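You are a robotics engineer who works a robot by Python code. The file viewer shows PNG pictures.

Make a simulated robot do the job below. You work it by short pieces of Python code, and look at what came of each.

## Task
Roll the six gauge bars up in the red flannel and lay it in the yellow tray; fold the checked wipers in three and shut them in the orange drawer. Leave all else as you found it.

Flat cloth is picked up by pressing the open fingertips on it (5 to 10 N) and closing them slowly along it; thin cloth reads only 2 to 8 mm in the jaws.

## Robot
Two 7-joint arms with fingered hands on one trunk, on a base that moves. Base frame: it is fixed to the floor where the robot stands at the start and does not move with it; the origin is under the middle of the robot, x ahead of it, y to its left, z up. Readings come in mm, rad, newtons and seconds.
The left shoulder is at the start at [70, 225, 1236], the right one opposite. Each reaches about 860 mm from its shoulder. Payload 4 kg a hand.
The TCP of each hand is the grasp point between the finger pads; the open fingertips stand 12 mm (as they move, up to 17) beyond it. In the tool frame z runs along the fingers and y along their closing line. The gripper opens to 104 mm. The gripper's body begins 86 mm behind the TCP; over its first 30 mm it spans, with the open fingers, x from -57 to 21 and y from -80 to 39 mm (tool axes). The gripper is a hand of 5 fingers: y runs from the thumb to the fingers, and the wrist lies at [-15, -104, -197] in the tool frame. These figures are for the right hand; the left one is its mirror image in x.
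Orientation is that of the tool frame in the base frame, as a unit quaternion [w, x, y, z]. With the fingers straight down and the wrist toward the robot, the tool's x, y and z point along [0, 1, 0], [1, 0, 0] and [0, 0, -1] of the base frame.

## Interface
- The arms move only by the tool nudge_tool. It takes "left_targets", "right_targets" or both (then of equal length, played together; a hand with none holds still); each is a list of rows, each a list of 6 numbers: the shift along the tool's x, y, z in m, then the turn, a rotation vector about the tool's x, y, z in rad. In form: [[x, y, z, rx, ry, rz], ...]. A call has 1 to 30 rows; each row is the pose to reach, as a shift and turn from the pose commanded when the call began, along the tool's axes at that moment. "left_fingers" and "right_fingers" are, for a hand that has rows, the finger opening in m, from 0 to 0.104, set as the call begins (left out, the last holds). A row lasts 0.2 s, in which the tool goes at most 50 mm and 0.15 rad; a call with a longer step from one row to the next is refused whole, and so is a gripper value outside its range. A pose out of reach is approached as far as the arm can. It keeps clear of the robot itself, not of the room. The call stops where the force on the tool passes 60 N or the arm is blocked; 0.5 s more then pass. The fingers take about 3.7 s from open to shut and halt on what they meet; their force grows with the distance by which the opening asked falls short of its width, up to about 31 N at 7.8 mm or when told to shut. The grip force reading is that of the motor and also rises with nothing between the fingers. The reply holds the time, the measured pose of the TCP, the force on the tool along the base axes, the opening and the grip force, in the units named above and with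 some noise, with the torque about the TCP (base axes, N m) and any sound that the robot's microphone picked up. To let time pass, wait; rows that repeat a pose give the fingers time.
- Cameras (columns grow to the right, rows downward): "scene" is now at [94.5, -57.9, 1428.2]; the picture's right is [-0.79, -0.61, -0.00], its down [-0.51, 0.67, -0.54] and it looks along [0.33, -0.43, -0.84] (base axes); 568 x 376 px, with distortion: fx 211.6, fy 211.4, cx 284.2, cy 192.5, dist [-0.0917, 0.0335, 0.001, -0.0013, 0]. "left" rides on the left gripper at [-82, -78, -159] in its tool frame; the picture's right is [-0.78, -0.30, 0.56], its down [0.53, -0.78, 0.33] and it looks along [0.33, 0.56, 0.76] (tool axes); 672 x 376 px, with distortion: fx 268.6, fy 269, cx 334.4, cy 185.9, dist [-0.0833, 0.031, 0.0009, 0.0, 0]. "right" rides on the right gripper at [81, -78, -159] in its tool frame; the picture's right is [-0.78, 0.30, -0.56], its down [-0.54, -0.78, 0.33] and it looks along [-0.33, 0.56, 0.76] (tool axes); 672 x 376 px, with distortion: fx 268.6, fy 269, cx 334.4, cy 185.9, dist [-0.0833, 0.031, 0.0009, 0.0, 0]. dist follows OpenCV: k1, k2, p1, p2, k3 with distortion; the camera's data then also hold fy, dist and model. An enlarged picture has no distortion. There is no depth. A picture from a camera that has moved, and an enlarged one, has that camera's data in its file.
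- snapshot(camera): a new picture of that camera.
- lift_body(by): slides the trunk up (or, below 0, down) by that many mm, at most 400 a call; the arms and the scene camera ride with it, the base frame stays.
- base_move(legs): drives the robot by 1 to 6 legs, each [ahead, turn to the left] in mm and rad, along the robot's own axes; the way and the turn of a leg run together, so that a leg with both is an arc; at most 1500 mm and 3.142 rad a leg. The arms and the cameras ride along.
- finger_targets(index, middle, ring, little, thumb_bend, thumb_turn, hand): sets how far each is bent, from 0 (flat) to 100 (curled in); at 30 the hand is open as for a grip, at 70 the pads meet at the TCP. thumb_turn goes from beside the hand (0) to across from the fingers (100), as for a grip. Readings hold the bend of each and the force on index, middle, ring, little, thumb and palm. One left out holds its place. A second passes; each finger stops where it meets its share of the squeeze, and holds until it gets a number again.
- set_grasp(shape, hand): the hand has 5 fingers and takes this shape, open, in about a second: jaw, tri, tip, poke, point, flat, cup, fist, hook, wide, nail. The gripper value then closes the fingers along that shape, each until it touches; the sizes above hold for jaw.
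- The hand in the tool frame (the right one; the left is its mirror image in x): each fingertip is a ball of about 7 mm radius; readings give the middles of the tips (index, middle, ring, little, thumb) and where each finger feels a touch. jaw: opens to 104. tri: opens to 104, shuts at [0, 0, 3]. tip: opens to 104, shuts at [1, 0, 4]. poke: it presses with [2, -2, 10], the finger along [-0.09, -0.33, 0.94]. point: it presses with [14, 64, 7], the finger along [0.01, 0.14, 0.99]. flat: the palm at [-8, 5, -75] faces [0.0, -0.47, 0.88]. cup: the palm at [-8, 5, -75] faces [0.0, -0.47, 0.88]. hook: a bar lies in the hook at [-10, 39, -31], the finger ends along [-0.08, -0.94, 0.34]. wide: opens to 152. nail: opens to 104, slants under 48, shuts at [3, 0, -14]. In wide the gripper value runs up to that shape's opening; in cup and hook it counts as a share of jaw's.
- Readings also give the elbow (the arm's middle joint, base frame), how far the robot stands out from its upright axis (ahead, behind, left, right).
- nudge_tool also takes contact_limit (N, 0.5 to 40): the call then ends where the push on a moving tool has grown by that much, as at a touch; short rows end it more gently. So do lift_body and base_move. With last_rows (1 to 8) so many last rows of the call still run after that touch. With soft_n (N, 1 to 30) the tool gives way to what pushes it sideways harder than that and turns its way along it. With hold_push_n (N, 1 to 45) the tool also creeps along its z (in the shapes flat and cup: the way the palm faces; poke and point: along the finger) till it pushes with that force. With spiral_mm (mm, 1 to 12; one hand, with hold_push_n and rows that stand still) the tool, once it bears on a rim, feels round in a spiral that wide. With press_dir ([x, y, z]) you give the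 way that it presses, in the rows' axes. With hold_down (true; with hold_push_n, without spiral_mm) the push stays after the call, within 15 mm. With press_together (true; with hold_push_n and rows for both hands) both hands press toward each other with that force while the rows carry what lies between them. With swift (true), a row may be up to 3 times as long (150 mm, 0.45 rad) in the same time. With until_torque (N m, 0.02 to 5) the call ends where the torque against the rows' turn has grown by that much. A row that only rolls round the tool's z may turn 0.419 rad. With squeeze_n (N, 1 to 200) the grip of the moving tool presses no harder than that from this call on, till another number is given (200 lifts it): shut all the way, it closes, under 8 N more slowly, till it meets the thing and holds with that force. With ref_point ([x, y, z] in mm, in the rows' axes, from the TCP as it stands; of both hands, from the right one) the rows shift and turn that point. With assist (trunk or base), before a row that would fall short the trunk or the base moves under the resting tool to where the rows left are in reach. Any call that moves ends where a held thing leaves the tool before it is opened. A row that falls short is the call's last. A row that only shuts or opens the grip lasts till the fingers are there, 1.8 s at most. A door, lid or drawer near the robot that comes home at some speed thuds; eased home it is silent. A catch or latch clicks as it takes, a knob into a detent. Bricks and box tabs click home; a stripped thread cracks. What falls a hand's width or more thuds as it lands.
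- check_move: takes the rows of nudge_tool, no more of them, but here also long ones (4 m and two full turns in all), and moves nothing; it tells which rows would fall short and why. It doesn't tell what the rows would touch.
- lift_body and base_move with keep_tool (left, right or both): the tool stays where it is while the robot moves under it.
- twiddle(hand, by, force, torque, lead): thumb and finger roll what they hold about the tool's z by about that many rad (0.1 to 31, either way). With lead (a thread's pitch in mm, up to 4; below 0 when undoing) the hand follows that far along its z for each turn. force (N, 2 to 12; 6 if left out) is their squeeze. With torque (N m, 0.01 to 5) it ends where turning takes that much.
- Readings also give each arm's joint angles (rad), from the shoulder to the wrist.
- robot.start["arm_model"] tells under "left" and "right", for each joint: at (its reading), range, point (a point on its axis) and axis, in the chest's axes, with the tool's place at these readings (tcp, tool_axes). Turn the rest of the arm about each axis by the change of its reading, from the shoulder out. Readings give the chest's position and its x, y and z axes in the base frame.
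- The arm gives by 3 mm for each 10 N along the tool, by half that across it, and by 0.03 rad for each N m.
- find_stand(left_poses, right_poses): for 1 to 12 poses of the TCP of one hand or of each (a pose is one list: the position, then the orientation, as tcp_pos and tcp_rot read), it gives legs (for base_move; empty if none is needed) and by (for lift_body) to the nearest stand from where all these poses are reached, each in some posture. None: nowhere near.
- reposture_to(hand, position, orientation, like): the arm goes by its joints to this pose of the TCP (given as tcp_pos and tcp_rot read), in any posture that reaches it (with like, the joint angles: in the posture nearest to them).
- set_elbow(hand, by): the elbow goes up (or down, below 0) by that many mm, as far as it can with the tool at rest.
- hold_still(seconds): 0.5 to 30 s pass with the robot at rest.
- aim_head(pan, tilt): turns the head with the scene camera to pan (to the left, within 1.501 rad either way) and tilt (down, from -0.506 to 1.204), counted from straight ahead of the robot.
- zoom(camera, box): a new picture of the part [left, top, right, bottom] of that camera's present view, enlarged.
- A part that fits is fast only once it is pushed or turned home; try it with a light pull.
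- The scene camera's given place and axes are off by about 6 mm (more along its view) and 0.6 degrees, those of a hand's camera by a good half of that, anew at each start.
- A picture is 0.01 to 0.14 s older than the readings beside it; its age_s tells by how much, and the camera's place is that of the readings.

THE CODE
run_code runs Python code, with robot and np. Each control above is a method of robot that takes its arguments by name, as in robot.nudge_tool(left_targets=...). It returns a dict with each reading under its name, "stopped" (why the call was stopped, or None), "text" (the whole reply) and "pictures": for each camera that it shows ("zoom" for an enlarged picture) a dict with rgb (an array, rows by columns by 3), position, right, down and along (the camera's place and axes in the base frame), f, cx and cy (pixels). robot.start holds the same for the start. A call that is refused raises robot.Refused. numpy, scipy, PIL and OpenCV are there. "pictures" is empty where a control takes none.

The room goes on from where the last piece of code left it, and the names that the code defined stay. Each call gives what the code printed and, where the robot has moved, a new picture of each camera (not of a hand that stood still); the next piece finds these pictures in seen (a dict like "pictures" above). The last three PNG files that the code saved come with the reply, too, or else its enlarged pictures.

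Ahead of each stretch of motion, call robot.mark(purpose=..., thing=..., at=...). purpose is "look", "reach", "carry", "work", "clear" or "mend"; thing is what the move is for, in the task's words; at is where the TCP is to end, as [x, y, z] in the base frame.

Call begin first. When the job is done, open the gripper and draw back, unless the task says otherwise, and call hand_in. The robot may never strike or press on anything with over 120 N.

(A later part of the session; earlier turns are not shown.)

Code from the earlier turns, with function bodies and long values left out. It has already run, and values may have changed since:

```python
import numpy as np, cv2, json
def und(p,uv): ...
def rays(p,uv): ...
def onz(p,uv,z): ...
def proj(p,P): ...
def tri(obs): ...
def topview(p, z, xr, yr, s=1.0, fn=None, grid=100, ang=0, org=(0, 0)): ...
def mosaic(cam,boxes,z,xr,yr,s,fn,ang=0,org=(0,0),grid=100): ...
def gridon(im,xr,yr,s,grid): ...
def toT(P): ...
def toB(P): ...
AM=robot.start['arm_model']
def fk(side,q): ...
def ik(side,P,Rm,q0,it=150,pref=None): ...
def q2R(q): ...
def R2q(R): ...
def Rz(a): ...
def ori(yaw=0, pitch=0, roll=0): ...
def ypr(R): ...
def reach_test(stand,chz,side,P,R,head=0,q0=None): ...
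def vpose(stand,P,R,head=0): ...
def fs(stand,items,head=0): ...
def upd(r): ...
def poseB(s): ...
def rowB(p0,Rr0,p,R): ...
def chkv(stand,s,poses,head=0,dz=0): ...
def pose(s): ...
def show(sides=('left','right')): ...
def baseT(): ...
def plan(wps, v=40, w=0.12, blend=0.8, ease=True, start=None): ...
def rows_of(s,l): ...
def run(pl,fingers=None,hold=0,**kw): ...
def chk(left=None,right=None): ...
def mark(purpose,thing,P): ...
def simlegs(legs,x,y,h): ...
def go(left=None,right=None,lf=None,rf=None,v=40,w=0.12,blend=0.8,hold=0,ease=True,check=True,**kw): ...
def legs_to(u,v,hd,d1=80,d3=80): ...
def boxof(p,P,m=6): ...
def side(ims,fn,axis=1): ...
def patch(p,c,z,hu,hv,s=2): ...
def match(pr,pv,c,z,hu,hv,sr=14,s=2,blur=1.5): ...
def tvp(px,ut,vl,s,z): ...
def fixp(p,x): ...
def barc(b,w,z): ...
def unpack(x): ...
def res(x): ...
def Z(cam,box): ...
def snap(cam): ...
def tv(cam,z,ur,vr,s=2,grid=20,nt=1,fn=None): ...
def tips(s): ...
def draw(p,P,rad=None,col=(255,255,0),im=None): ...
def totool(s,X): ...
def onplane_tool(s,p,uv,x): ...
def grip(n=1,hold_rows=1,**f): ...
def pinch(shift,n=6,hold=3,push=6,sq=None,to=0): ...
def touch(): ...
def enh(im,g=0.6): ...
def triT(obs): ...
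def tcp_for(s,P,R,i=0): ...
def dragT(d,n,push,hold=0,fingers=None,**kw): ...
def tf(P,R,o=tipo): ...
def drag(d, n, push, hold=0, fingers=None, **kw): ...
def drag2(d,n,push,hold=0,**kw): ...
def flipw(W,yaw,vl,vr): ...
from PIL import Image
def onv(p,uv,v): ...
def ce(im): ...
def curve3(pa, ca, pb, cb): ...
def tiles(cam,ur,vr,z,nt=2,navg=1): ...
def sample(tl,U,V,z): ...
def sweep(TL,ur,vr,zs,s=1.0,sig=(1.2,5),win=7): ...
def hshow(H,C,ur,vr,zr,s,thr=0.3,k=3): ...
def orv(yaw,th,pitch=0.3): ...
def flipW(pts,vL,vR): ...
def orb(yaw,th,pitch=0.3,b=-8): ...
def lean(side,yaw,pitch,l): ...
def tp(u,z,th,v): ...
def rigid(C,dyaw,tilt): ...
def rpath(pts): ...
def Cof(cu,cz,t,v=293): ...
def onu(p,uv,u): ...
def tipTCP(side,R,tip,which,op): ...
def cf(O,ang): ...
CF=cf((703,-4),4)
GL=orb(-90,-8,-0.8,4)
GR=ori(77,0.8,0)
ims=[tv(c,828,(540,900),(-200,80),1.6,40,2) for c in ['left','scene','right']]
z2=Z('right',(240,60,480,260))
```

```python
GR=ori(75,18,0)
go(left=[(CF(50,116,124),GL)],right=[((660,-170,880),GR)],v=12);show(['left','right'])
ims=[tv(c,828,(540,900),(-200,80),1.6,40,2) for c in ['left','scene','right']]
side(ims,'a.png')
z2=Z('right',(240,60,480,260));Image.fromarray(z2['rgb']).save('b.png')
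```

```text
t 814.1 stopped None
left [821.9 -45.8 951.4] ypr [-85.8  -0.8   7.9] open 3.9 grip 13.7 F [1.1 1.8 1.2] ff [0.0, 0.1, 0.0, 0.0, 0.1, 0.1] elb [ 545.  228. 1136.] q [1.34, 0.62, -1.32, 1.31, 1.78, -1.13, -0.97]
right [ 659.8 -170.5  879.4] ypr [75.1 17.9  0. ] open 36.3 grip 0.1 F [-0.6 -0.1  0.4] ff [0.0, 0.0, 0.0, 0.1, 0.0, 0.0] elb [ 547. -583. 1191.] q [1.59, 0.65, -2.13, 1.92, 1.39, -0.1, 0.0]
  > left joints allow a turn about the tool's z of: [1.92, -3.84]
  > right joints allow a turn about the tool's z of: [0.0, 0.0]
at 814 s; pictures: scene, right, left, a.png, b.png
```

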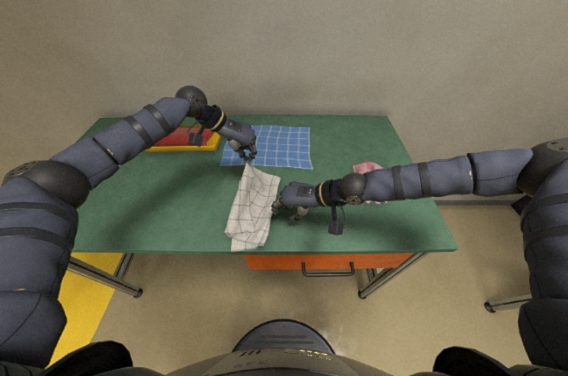

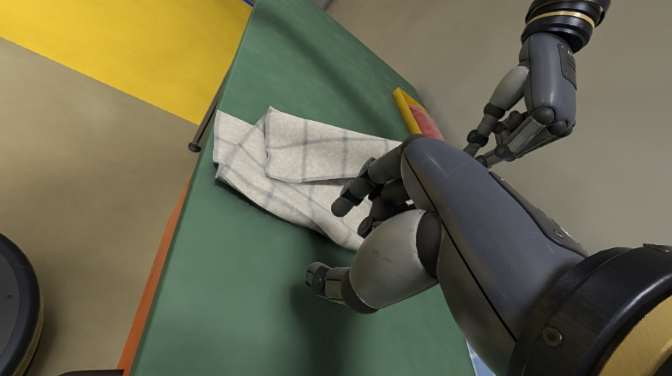

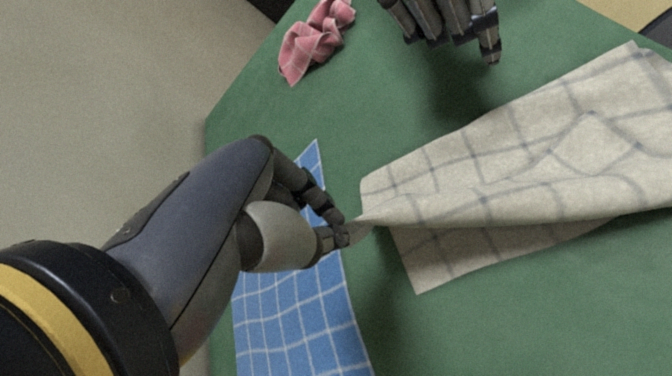

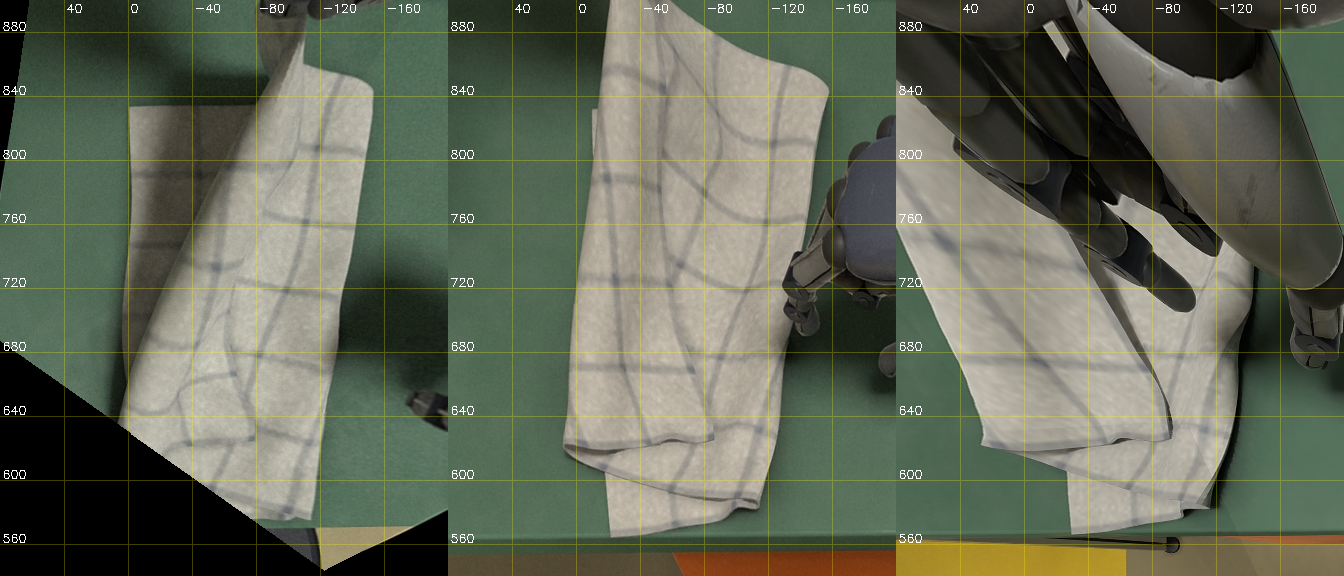

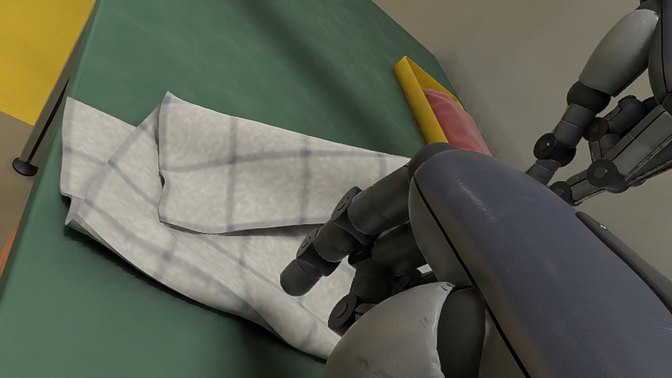

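```python
LH=lean('left',-10,40,10);RH=lean('right',0,15,50)
chk(left=[((790,-50,1080),ori(-60,12,0)),((740,-60,1255),LH)],right=[((660,-250,920),ori(40,15,25)),((690,-300,1000),RH)])
chk(left=[((790,-50,1080),ori(-60,12,0)),((740,-60,1255),LH),((700,100,1170),lean('left',0,30,10)),((600,110,1150),lean('left',0,20,10)),((830,110,905),lean('left',0,0,10))],
    right=[((660,-250,920),ori(40,15,25)),((740,-140,1000),RH),((700,-120,1170),lean('right',0,30,10)),((600,-110,1150),lean('right',0,20,10)),((830,-110,905),lean('right',0,0,10))])
print(AM['right'].keys() if isinstance(AM['right'],dict) else AM['right'])
```

```text
chk: every row is in reach
chk: left hand would fall short: row 4 (row 4: joint 4 at its end (1 is at the shoulder); short by 31.0 mm and 0.052 rad; another posture of the arm reaches the last pose; with assist the robot looks for a place from which the rows are in reach)
dict_keys(['at', 'range', 'point', 'axis', 'slides', 'tcp', 'tool_axes'])
at 814 s; pictures: scene
```

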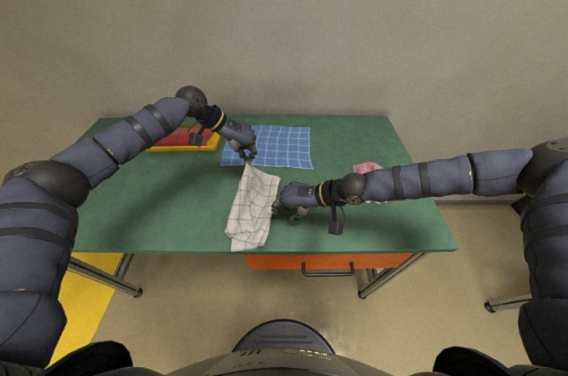

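```python
mark('mend','white wiper',(740,-60,1255))
go(left=[((790,-50,1080),ori(-60,12,0)),((740,-60,1255),LH)],right=[((660,-250,920),ori(40,15,25)),((690,-300,1000),RH)],rf=50,v=24,w=0.1,hold=3);show(['left','right'])
pr=snap('right');ps=snap('scene')
Image.fromarray(pr['rgb']).resize((1344,752),Image.LANCZOS).save('a.png')
z2=Z('scene',(150,20,400,220));Image.fromarray(z2['rgb']).save('b.png')
```

```text
t 818.2 stopped None
left [ 740.1  -59.4 1255.3] ypr [-10.   39.9 -10.1] open 3.9 grip 13.8 F [1.8 1.9 0.4] ff [0.0, 0.0, 0.0, 0.0, 0.0, 0.1] elb [ 481.  306. 1223.] q [1.66, 0.93, -1.14, 2.25, 0.78, -1.2, 1.23]
right [ 690.4 -300.1  999.6] ypr [-0.2 14.7 50.4] open 48.4 grip 0.0 F [-0.8  1.1 -0.3] ff [0.0, 0.1, 0.1, 0.0, 0.1, 0.0] elb [ 368. -703. 1112.] q [0.78, 1.23, -1.1, 2.24, 0.5, -0.37, 1.67]
  > left joints allow a turn about the tool's z of: [4.014, -1.745]
  > right joints allow a turn about the tool's z of: [2.094, -6.283]
at 819 s; pictures: scene, right, left, a.png, b.png
```

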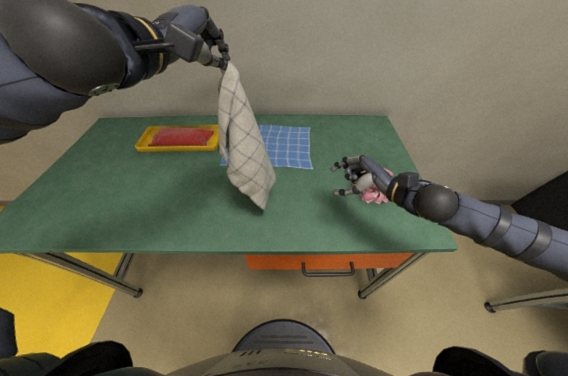

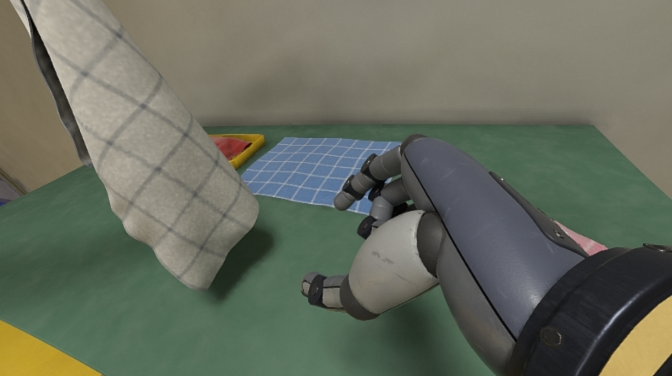

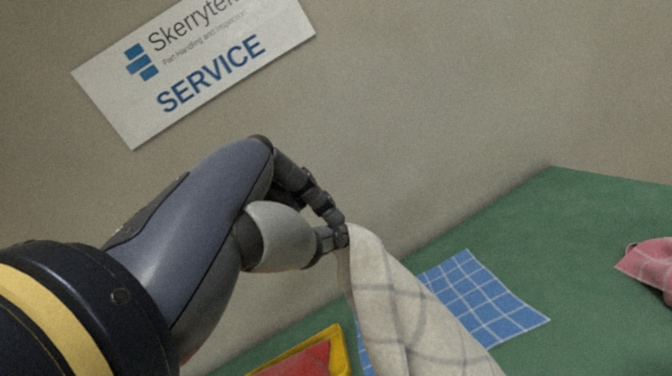

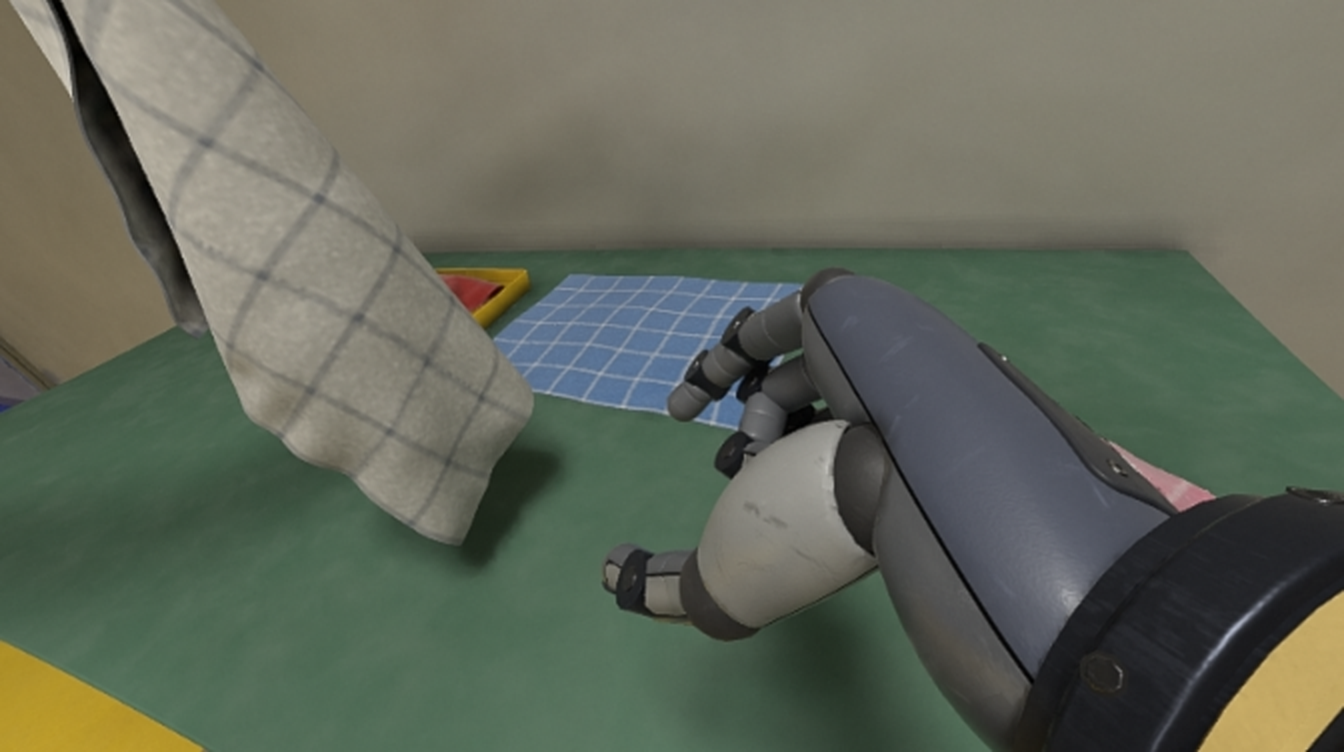

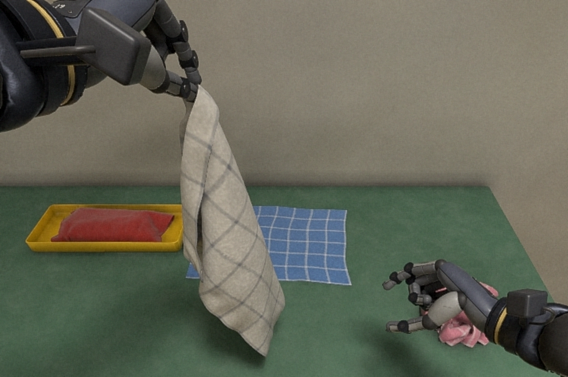

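```python
upd(robot.hold_still(seconds=2))
zs=Z('scene',(180,50,330,220));zr=Z('right',(0,0,330,300))
Image.fromarray(zs['rgb']).resize((1136,754),Image.LANCZOS).save('a.png')
Image.fromarray(zr['rgb']).resize((1344,756),Image.LANCZOS).save('b.png')
zl=Z('left',(300,200,540,376));Image.fromarray(zl['rgb']).save('c.png')
print(zs['rgb'].shape,zr['rgb'].shape,toT(zs['position']),toT(zr['position']))
```

```text
(377, 568, 3) (378, 672, 3) [ 328.52 -172.81 1398.48] [ 569.94 -368.72 1137.39]
at 823 s; pictures: scene, a.png, b.png, c.png
```

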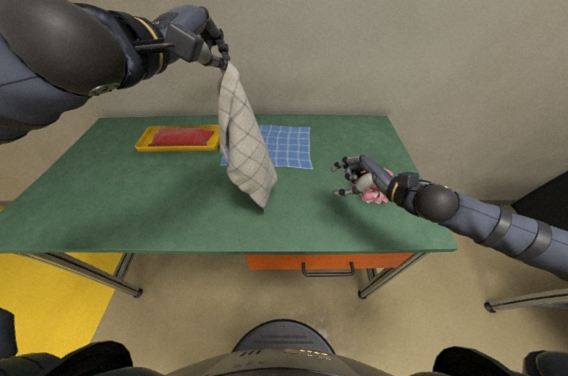

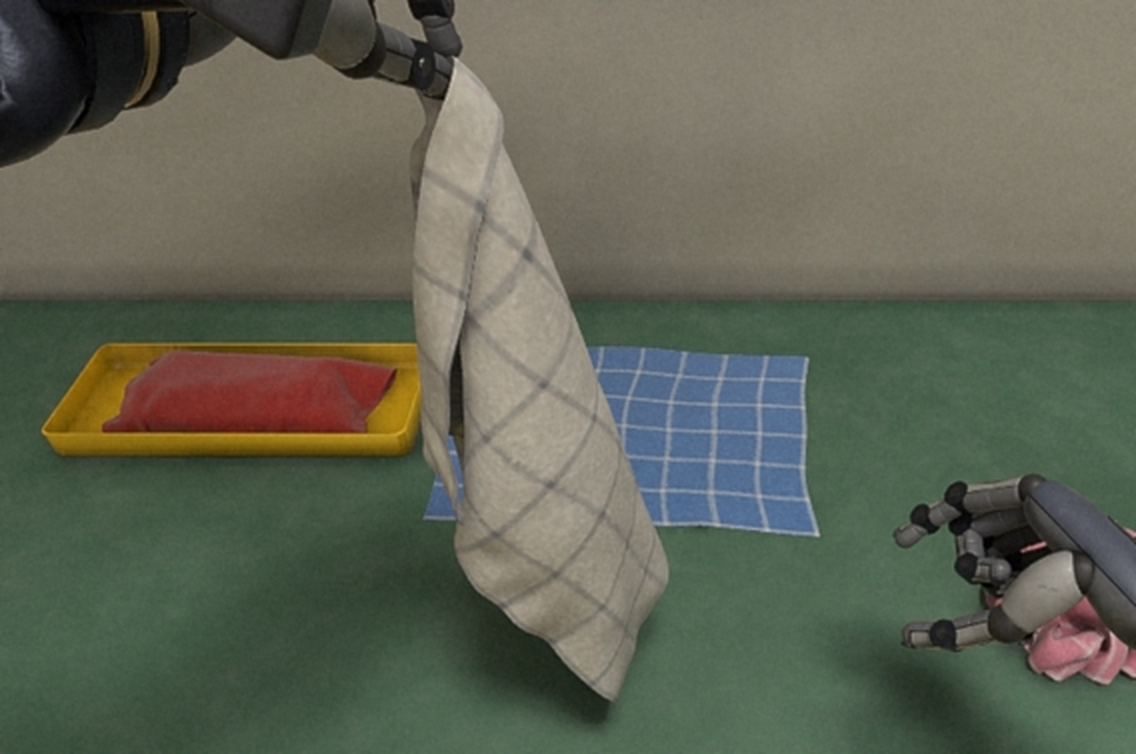

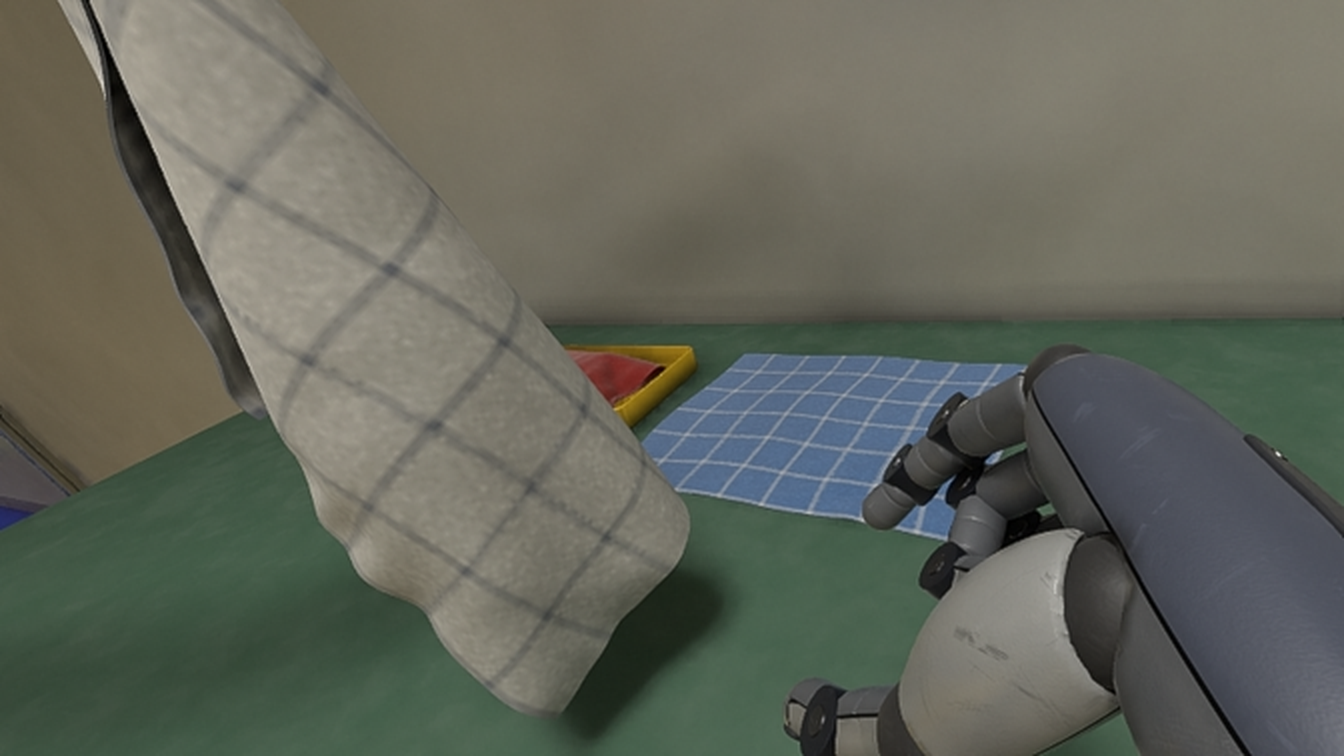

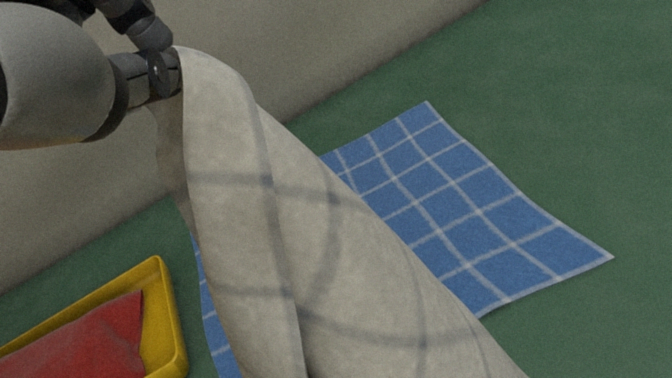

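```python
zs2=Z('scene',(205,120,255,190));zr2=Z('right',(20,30,140,200))
Image.fromarray(zs2['rgb']).resize((1136,754),Image.LANCZOS).save('a.png')
Image.fromarray(zr2['rgb']).resize((1344,756),Image.LANCZOS).save('b.png')
for n,a,b in [('B',(460,522),(262,418)),('C',(611,701),(558,714)),('g1',(544,385),(391,269)),('g2',(552,485),(435,426)),('g3',(484,438),(307,359)),('h',(465,300),(102,30))]:
    print(n,triT([(zs,np.array(a)/2),(zr,np.array(b)/2)]))
```

```text
B (array([ 691.7,  -36.5, 1039.6]), array([0.3, 0.3]))
C (array([ 683.9, -110.6,  869.9]), array([0.9, 0.9]))
g1 (array([ 749.3,  -82.7, 1084.8]), array([5.1, 5.1]))
g2 (array([ 731.5,  -81.9, 1021.9]), array([7.7, 7.7]))
g3 (array([ 720.7,  -49.4, 1063.1]), array([10.4, 10.4]))
h (array([ 714.3,  -61.9, 1167. ]), array([2.4, 2.4]))
at 823 s; pictures: a.png, b.png
```

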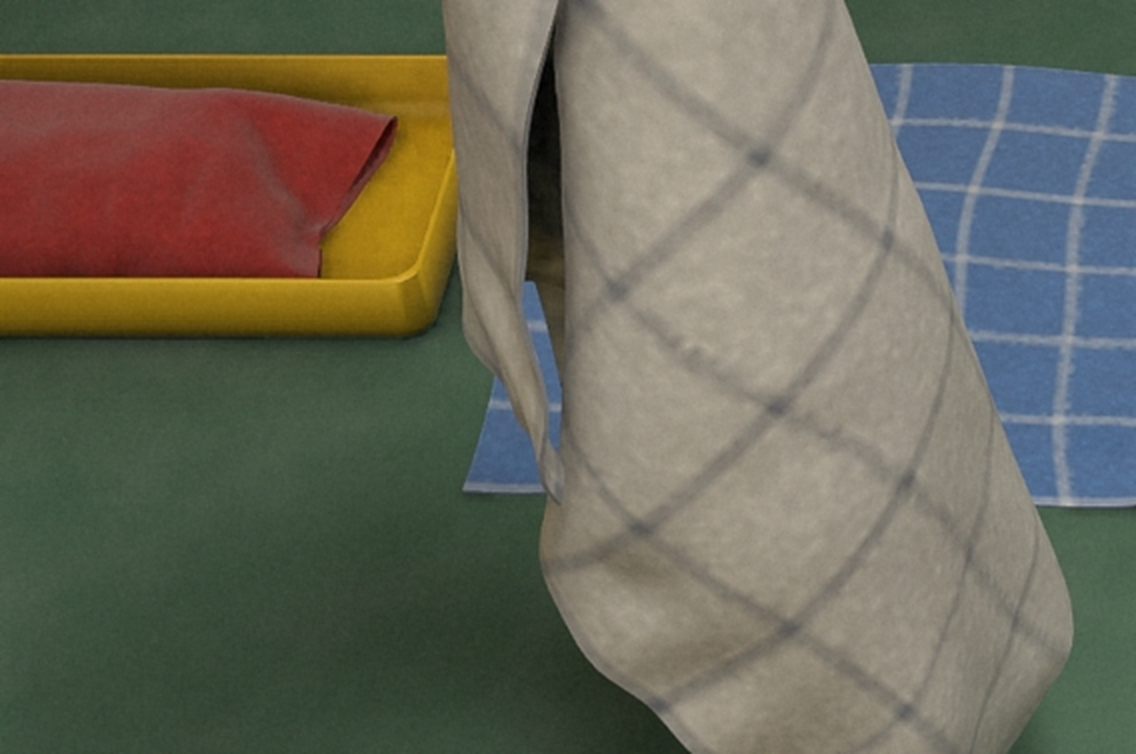

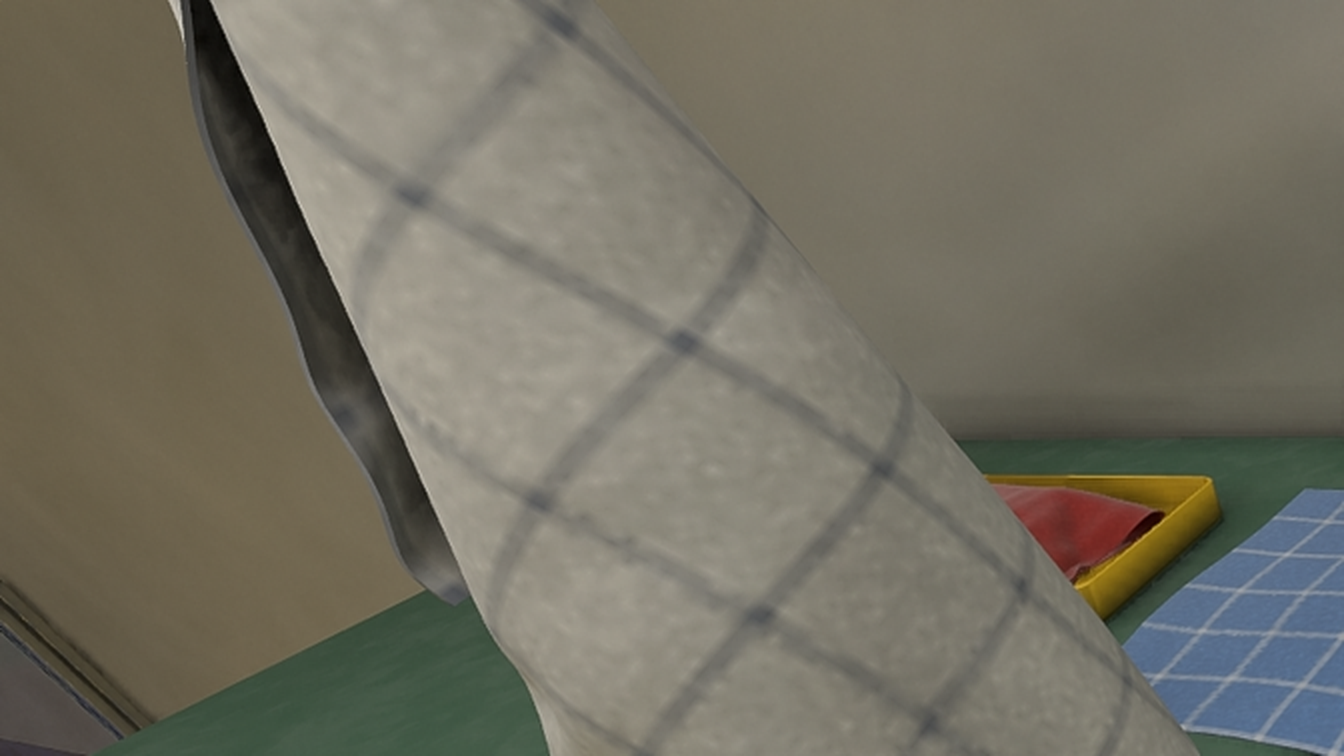

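```python
Pp=[(760,157),(618,291),(780,406),(640,527),(908,481),(790,628)]
Qq=[(562,20),(413,195),(683,343),(540,500),(884,468),(762,615),(928,722)]
for i,p in enumerate(Pp):
    res=[(triT([(zs2,np.array(p)/2),(zr2,np.array(q)/2)]),j) for j,q in enumerate(Qq)]
    res.sort(key=lambda r:r[0][1][0]);print(i,[(r[1],r[0][0],r[0][1][0]) for r in res[:2]])
# hem: intersect rays
hemS=[(557,5),(540,70),(528,150),(526,260),(524,310),(540,400),(550,450),(562,500)]
hemR=np.array([(183,5),(188,70),(205,140),(240,220),(285,305),(310,385),(365,470),(385,520),(400,565),(425,590),(455,603)],float)
tt=np.linspace(0,len(hemR)-1,120);hr=np.c_[np.interp(tt,range(len(hemR)),hemR[:,0]),np.interp(tt,range(len(hemR)),hemR[:,1])]
for p in hemS:
    res=[triT([(zs2,np.array(p)/2),(zr2,q/2)]) for q in hr];k=int(np.argmin([r[1][0] for r in res]));print(p,hr[k].round(),res[k])
```

```text
0 [(1, array([ 707.5,  -92.8, 1122.5]), np.float64(0.3)), (2, array([ 749.5,  -81.8, 1084.8]), np.float64(5.5))]
1 [(4, array([ 812.2,  -28. , 1009.1]), np.float64(6.2)), (3, array([ 720.8,  -50.2, 1063. ]), np.float64(10.4))]
2 [(3, array([ 695.1,  -91. , 1065.9]), np.float64(0.0)), (5, array([ 732.2,  -81. , 1021.8]), np.float64(7.6))]
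3 [(6, array([791. , -21.7, 927.5]), np.float64(2.4)), (5, array([741.2, -41.6, 994.1]), np.float64(9.1))]
4 [(5, array([ 708. , -115.5, 1030.8]), np.float64(0.0)), (3, array([ 676.6, -121.6, 1069.7]), np.float64(6.2))]
5 [(6, array([747.4, -74.3, 951.3]), np.float64(10.8)), (5, array([ 707.5,  -87.4, 1007.7]), np.float64(19.2))]
(557, 5) [184.  16.] (array([ 709.2,  -57.9, 1155.6]), array([0.2, 0.2]))
(540, 70) [194.  94.] (array([ 704.7,  -53. , 1144.1]), array([0.1, 0.1]))
(528, 150) [229. 195.] (array([ 701.4,  -47.7, 1127.7]), array([0.1, 0.1]))
(526, 260) [292. 328.] (array([ 697.6,  -42.6, 1103.1]), array([0.2, 0.2]))
(524, 310) [309. 382.] (array([ 694.6,  -40.5, 1092.7]), array([0., 0.]))
(540, 400) [371. 485.] (array([ 691.7,  -39.6, 1070.1]), array([0., 0.]))
(550, 450) [391. 538.] (array([ 687.9,  -40.2, 1059. ]), array([0., 0.]))
(562, 500) [440. 596.] (array([ 688.1,  -39.5, 1043.3]), array([0., 0.]))
at 823 s; pictures: none, as the robot has not moved
```

```python
for yw,vv in [(35,0),(50,0),(50,60),(65,60)]:
    print(yw,vv,end=' ');chk(left=[((740,vv,1255),lean('left',yw,40,10))])
def Rzy(z,y):
    z=np.array(z,float);z/=np.linalg.norm(z);y=np.array(y,float);y-=z*(y@z);y/=np.linalg.norm(y);return np.c_[np.cross(y,z),y,z]
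print(np.round(Rzy([0,0,-1],[1,0,0])-ori(0,0,0),3))
for yw in [-45,-30,-15,0]:
  for l in [50,65]:
    print(yw,l,end=' ');chk(right=[((700,-150,1050),lean('right',yw,0,l)),((700,-30,1055),lean('right',yw,0,l))])
```

```text
35 0 chk: every row is in reach
50 0 chk: every row is in reach
50 60 chk: every row is in reach
65 60 chk: every row is in reach
[[-0.  0.  0.]
 [ 0.  0.  0.]
 [ 0.  0.  0.]]
-45 50 chk: every row is in reach
-45 65 chk: every row is in reach
-30 50 chk: every row is in reach
-30 65 chk: every row is in reach
-15 50 chk: every row is in reach
-15 65 chk: every row is in reach
0 50 chk: every row is in reach
0 65 chk: every row is in reach
at 823 s; pictures: scene
```

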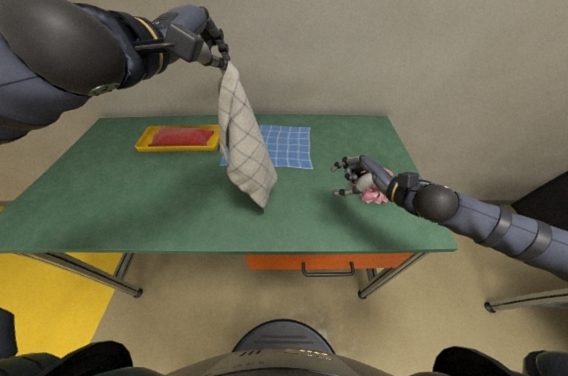

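```python
LH=lean('left',50,40,10);RH=lean('right',-15,0,65)
mark('reach','white wiper, second corner',(696,-14,1058))
go(left=[((740,20,1255),LH)],right=[((668,-112,1095),RH)],rf=30,v=14,w=0.07,hold=6);show(['left','right'])
zs=Z('scene',(150,50,320,230));zr=Z('right',(180,60,460,330))
Image.fromarray(zs['rgb']).resize((1136,754),Image.LANCZOS).save('a.png')
Image.fromarray(zr['rgb']).resize((1344,756),Image.LANCZOS).save('b.png')
```

```text
t 828.1 stopped None
left [ 739.9   20.1 1254.7] ypr [ 50.   40.2 -10.3] open 3.9 grip 14.2 F [2.4 1.4 1.1] ff [0.1, 0.0, 0.0, 0.0, 0.0, 0.1] elb [ 494.  191. 1396.] q [2.33, 0.49, -1.92, 2.06, 0.98, -2.01, 2.09]
right [ 667.2 -111.8 1093.7] ypr [-14.8  -0.   64.6] open 30.0 grip 0.0 F [0.1 0.7 0.9] ff [0.1, 0.1, 0.0, 0.1, 0.0, 0.0] elb [ 512. -535. 1015.] q [0.89, 0.48, -1.03, 2.35, 0.27, -1.3, 2.15]
  > left joints allow a turn about the tool's z of: [4.887, -1.047]
  > right joints allow a turn about the tool's z of: [1.222, -6.109]
at 828 s; pictures: scene, right, left, a.png, b.png
```

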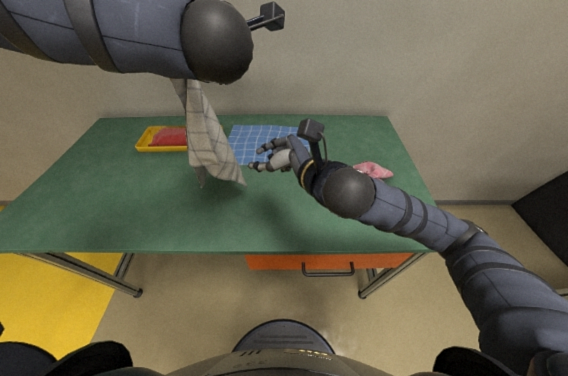

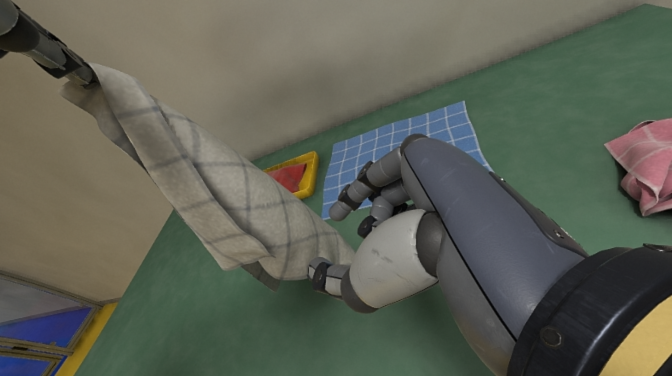

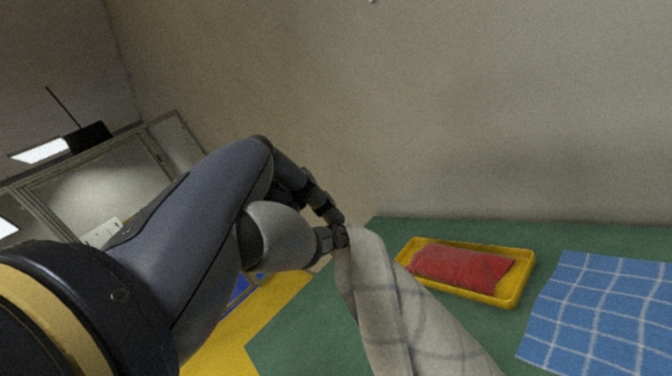

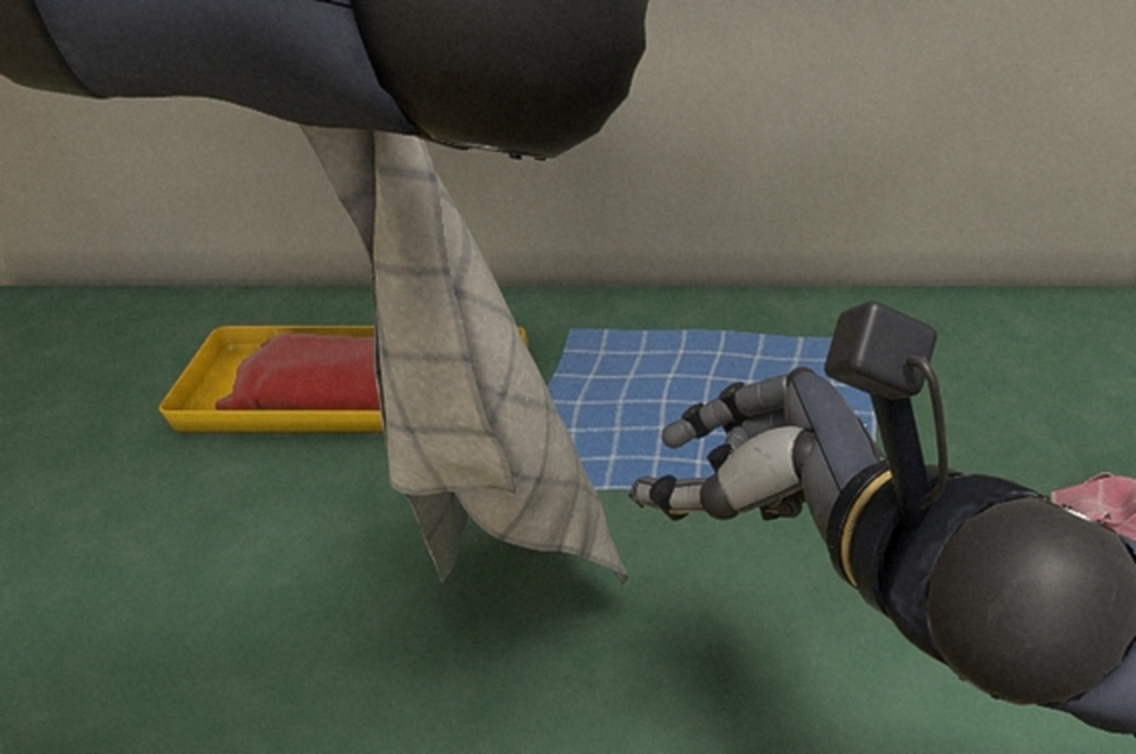

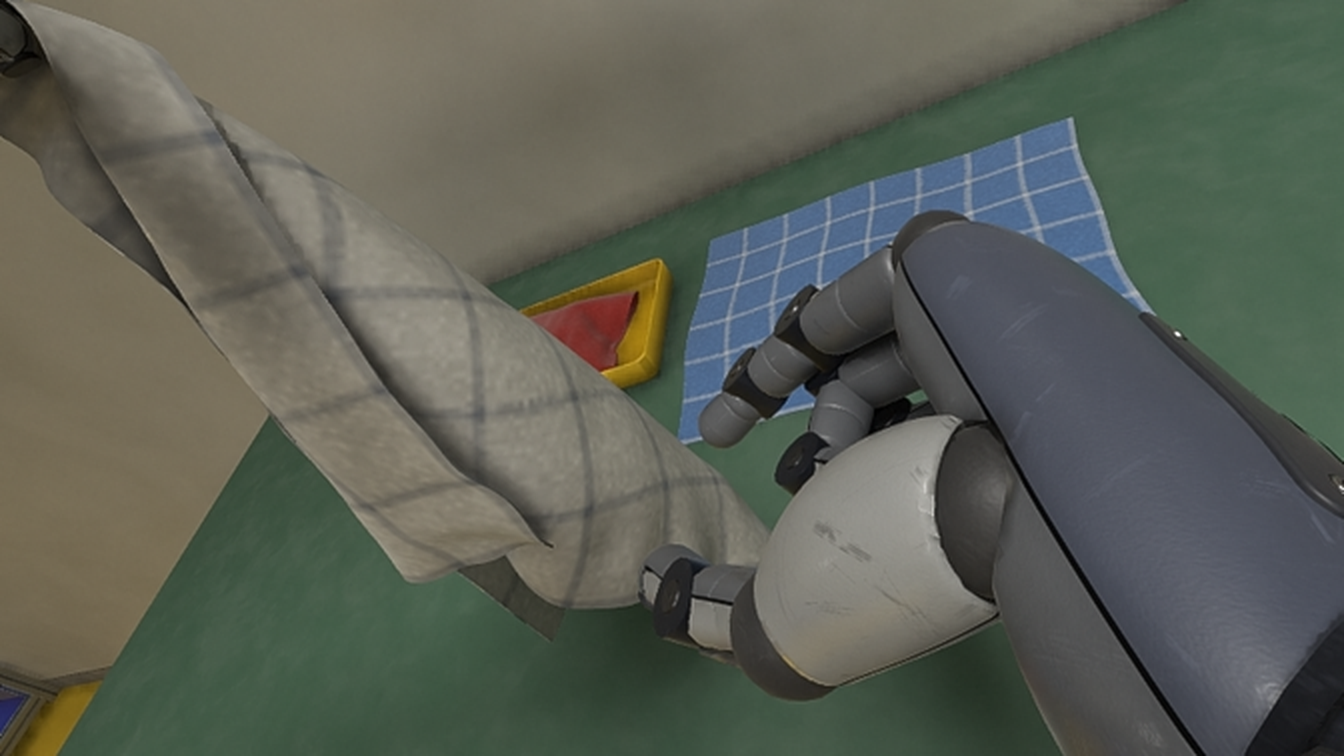

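```python
for n,a,b in [('B',(513,491),(552,547)),('h45',(494,433),(470,482)),('h90',(472,358),(388,393)),('h135',(450,272),(308,272)),('i45',(415,430),(385,502)),('fold0',(392,488),(412,582)),('i0',(447,487),(470,562)),('cone',(537,487),(585,512)),('cone2',(512,400),(480,412)),('D',(443,583),(553,641))]:
    print(n,triT([(zs,np.array(a)/2),(zr,np.array(b)/2)]))
print(tips('right'))
```

```text
B (array([ 688.5,  -15.2, 1044.8]), array([0.6, 0.6]))
h45 (array([ 688.9,  -15.3, 1090.5]), array([0.5, 0.5]))
h90 (array([ 699.2,  -12.3, 1131.2]), array([0.5, 0.5]))
h135 (array([ 719.1,   -7.2, 1169. ]), array([0.2, 0.2]))
i45 (array([ 692.7,   30.3, 1088.3]), array([0.1, 0.1]))
fold0 (array([ 684.8,   54.2, 1048.1]), array([2.2, 2.2]))
i0 (array([ 687.3,   22.7, 1048.3]), array([1., 1.]))
cone (array([ 703.5,  -24. , 1037.3]), array([2.2, 2.2]))
cone2 (array([ 705.9,  -24.4, 1102.2]), array([2.3, 2.3]))
D (array([697. ,  58.8, 947.7]), array([0.2, 0.2]))
[[ 689.88 -114.71 1091.97]
 [ 651.01 -155.73 1106.67]
 [ 645.39 -168.38 1094.9 ]
 [ 641.13 -179.03 1087.24]
 [ 644.97 -103.07 1092.19]]
at 828 s; pictures: none, as the robot has not moved
```

```python
RH=lean('right',-33,0,68)
Pa=tipTCP('right',RH,(696,-48,1072),'index',30);Pb=tipTCP('right',RH,(697.5,-5,1067),'index',30)
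go(right=[(Pa,RH),(Pb,RH)],v=[14,7],hold=2);show(['right']);print(tips('right'))
zs=Z('scene',(180,110,280,200));zr=Z('right',(240,140,420,320))
Image.fromarray(zs['rgb']).save('a.png')
Image.fromarray(zr['rgb']).resize((1344,756),Image.LANCZOS).save('b.png')
```

```text
t 834.6 stopped None
right [ 677.     5.4 1068.8] ypr [-33.   -0.   68.2] open 30.0 grip 0.0 F [-0.5  1.2  0.3] ff [0.0, 0.0, 0.0, 0.0, 0.0, 0.1] elb [ 523. -369.  983.] q [0.85, -0.03, -1.27, 2.01, -0.28, -1.62, 2.37]
  > right joints allow a turn about the tool's z of: [0.524, -4.363]
[[ 697.73   -4.42 1067.24]
 [ 647.56  -31.96 1078.79]
 [ 638.68  -41.58 1066.18]
 [ 631.57  -49.93 1057.82]
 [ 658.68   20.64 1067.48]]
at 835 s; pictures: scene, right, a.png, b.png
```

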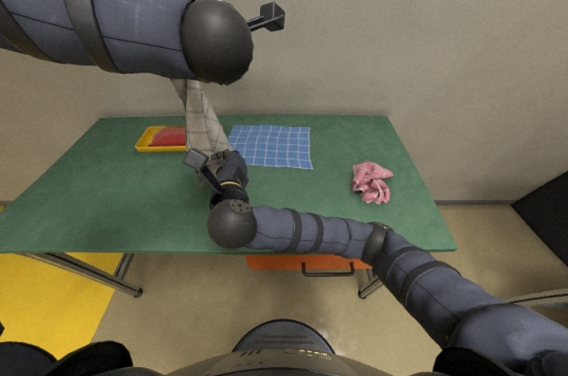

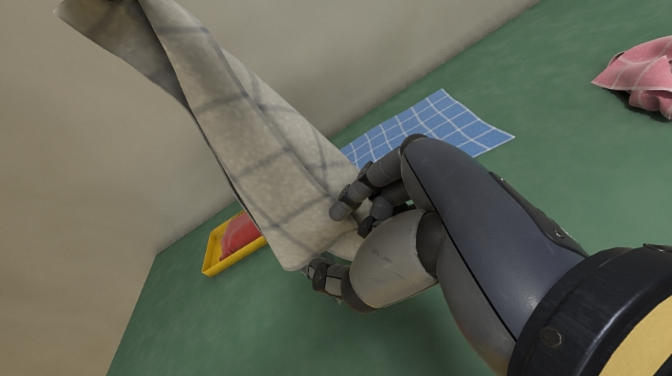

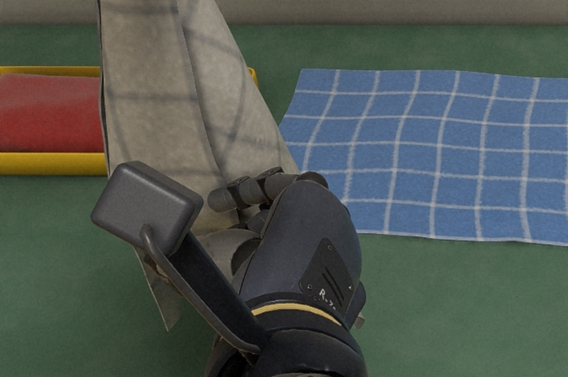

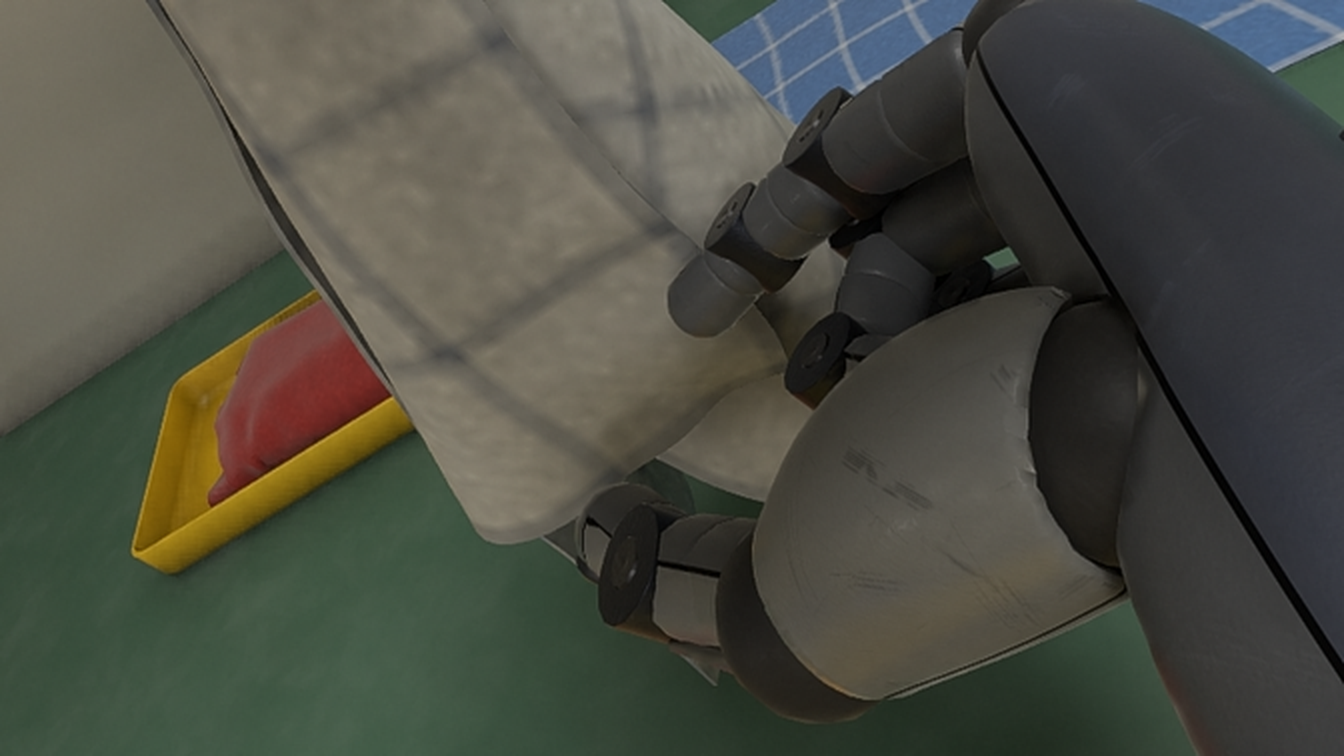

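```python
zs=Z('scene',(195,120,245,175))
Image.fromarray(zs['rgb']).resize((1136,754),Image.LANCZOS).save('a.png')
zr=Z('right',(240,110,400,270))
Image.fromarray(zr['rgb']).resize((1344,756),Image.LANCZOS).save('b.png')
print(toT(zs['position']),toT(zr['position']))
```

```text
[ 328.57 -172.68 1399.08] [ 545.5   -47.86 1203.85]
at 839 s; pictures: a.png, b.png
```

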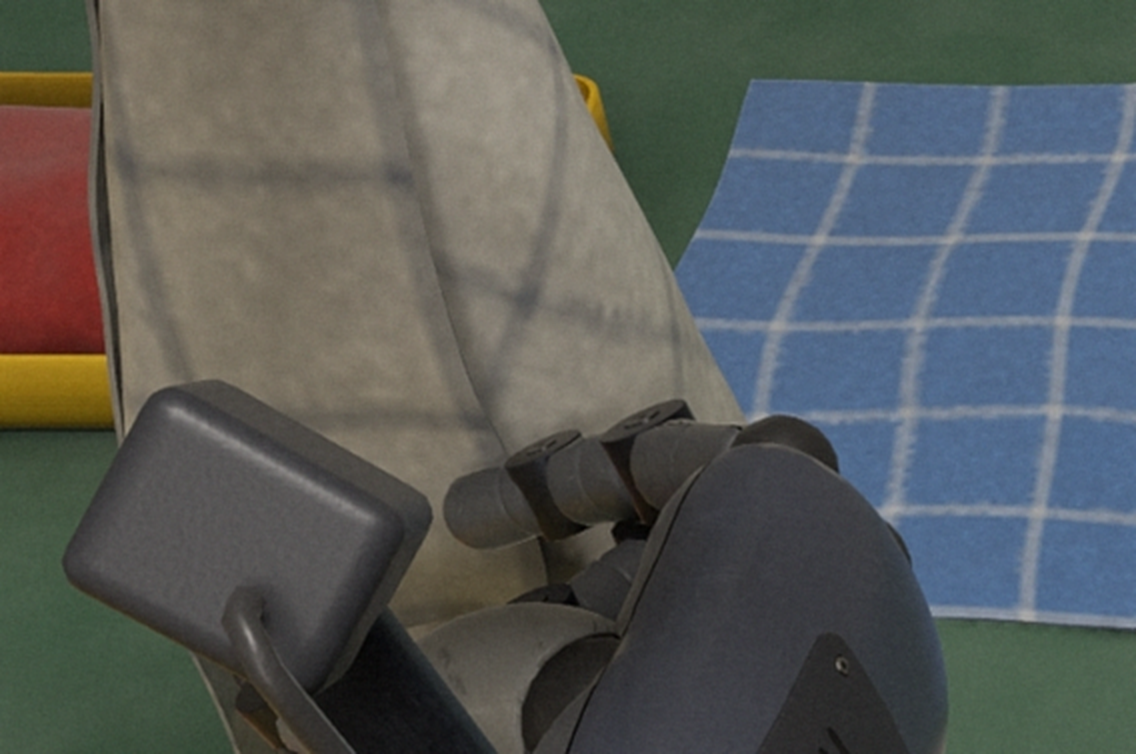

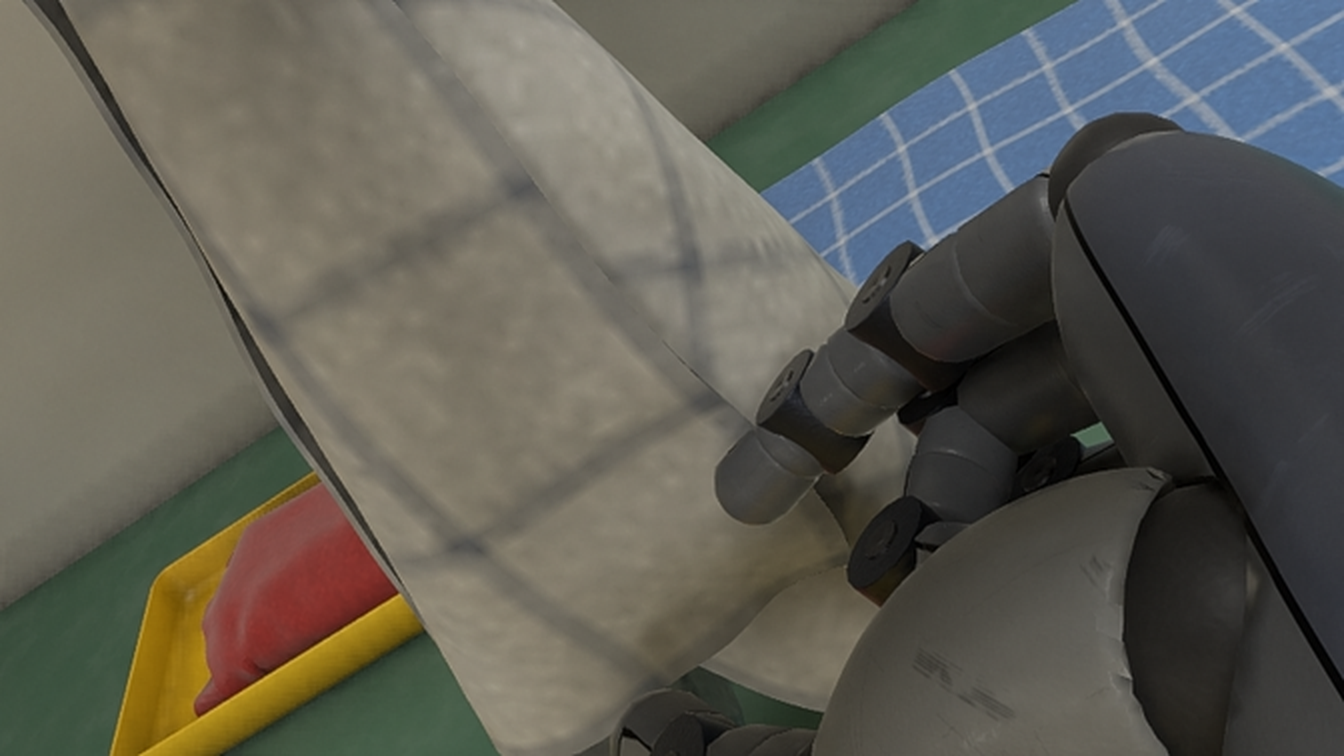

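```python
for n,a,b in [('h90',(406,178),(522,188)),('h45',(486,422),(714,404)),('g',(527,297),(692,268)),('i90',(125,172),(268,325)),('tip',(478,507),(757,480))]:
    print(n,triT([(zs,np.array(a)/2),(zr,np.array(b)/2)]))
```

```text
h90 (array([ 712.4,   -1.6, 1124.1]), array([2.8, 2.8]))
h45 (array([ 739.2,    8.1, 1049.6]), array([0.5, 0.5]))
g (array([ 738.9,   -6.6, 1079.6]), array([1.2, 1.2]))
i90 (array([ 684.6,   28. , 1142.8]), array([1.9, 1.9]))
tip (array([ 716.5,    5. , 1047.5]), array([0.4, 0.4]))
at 839 s; pictures: none, as the robot has not moved
```

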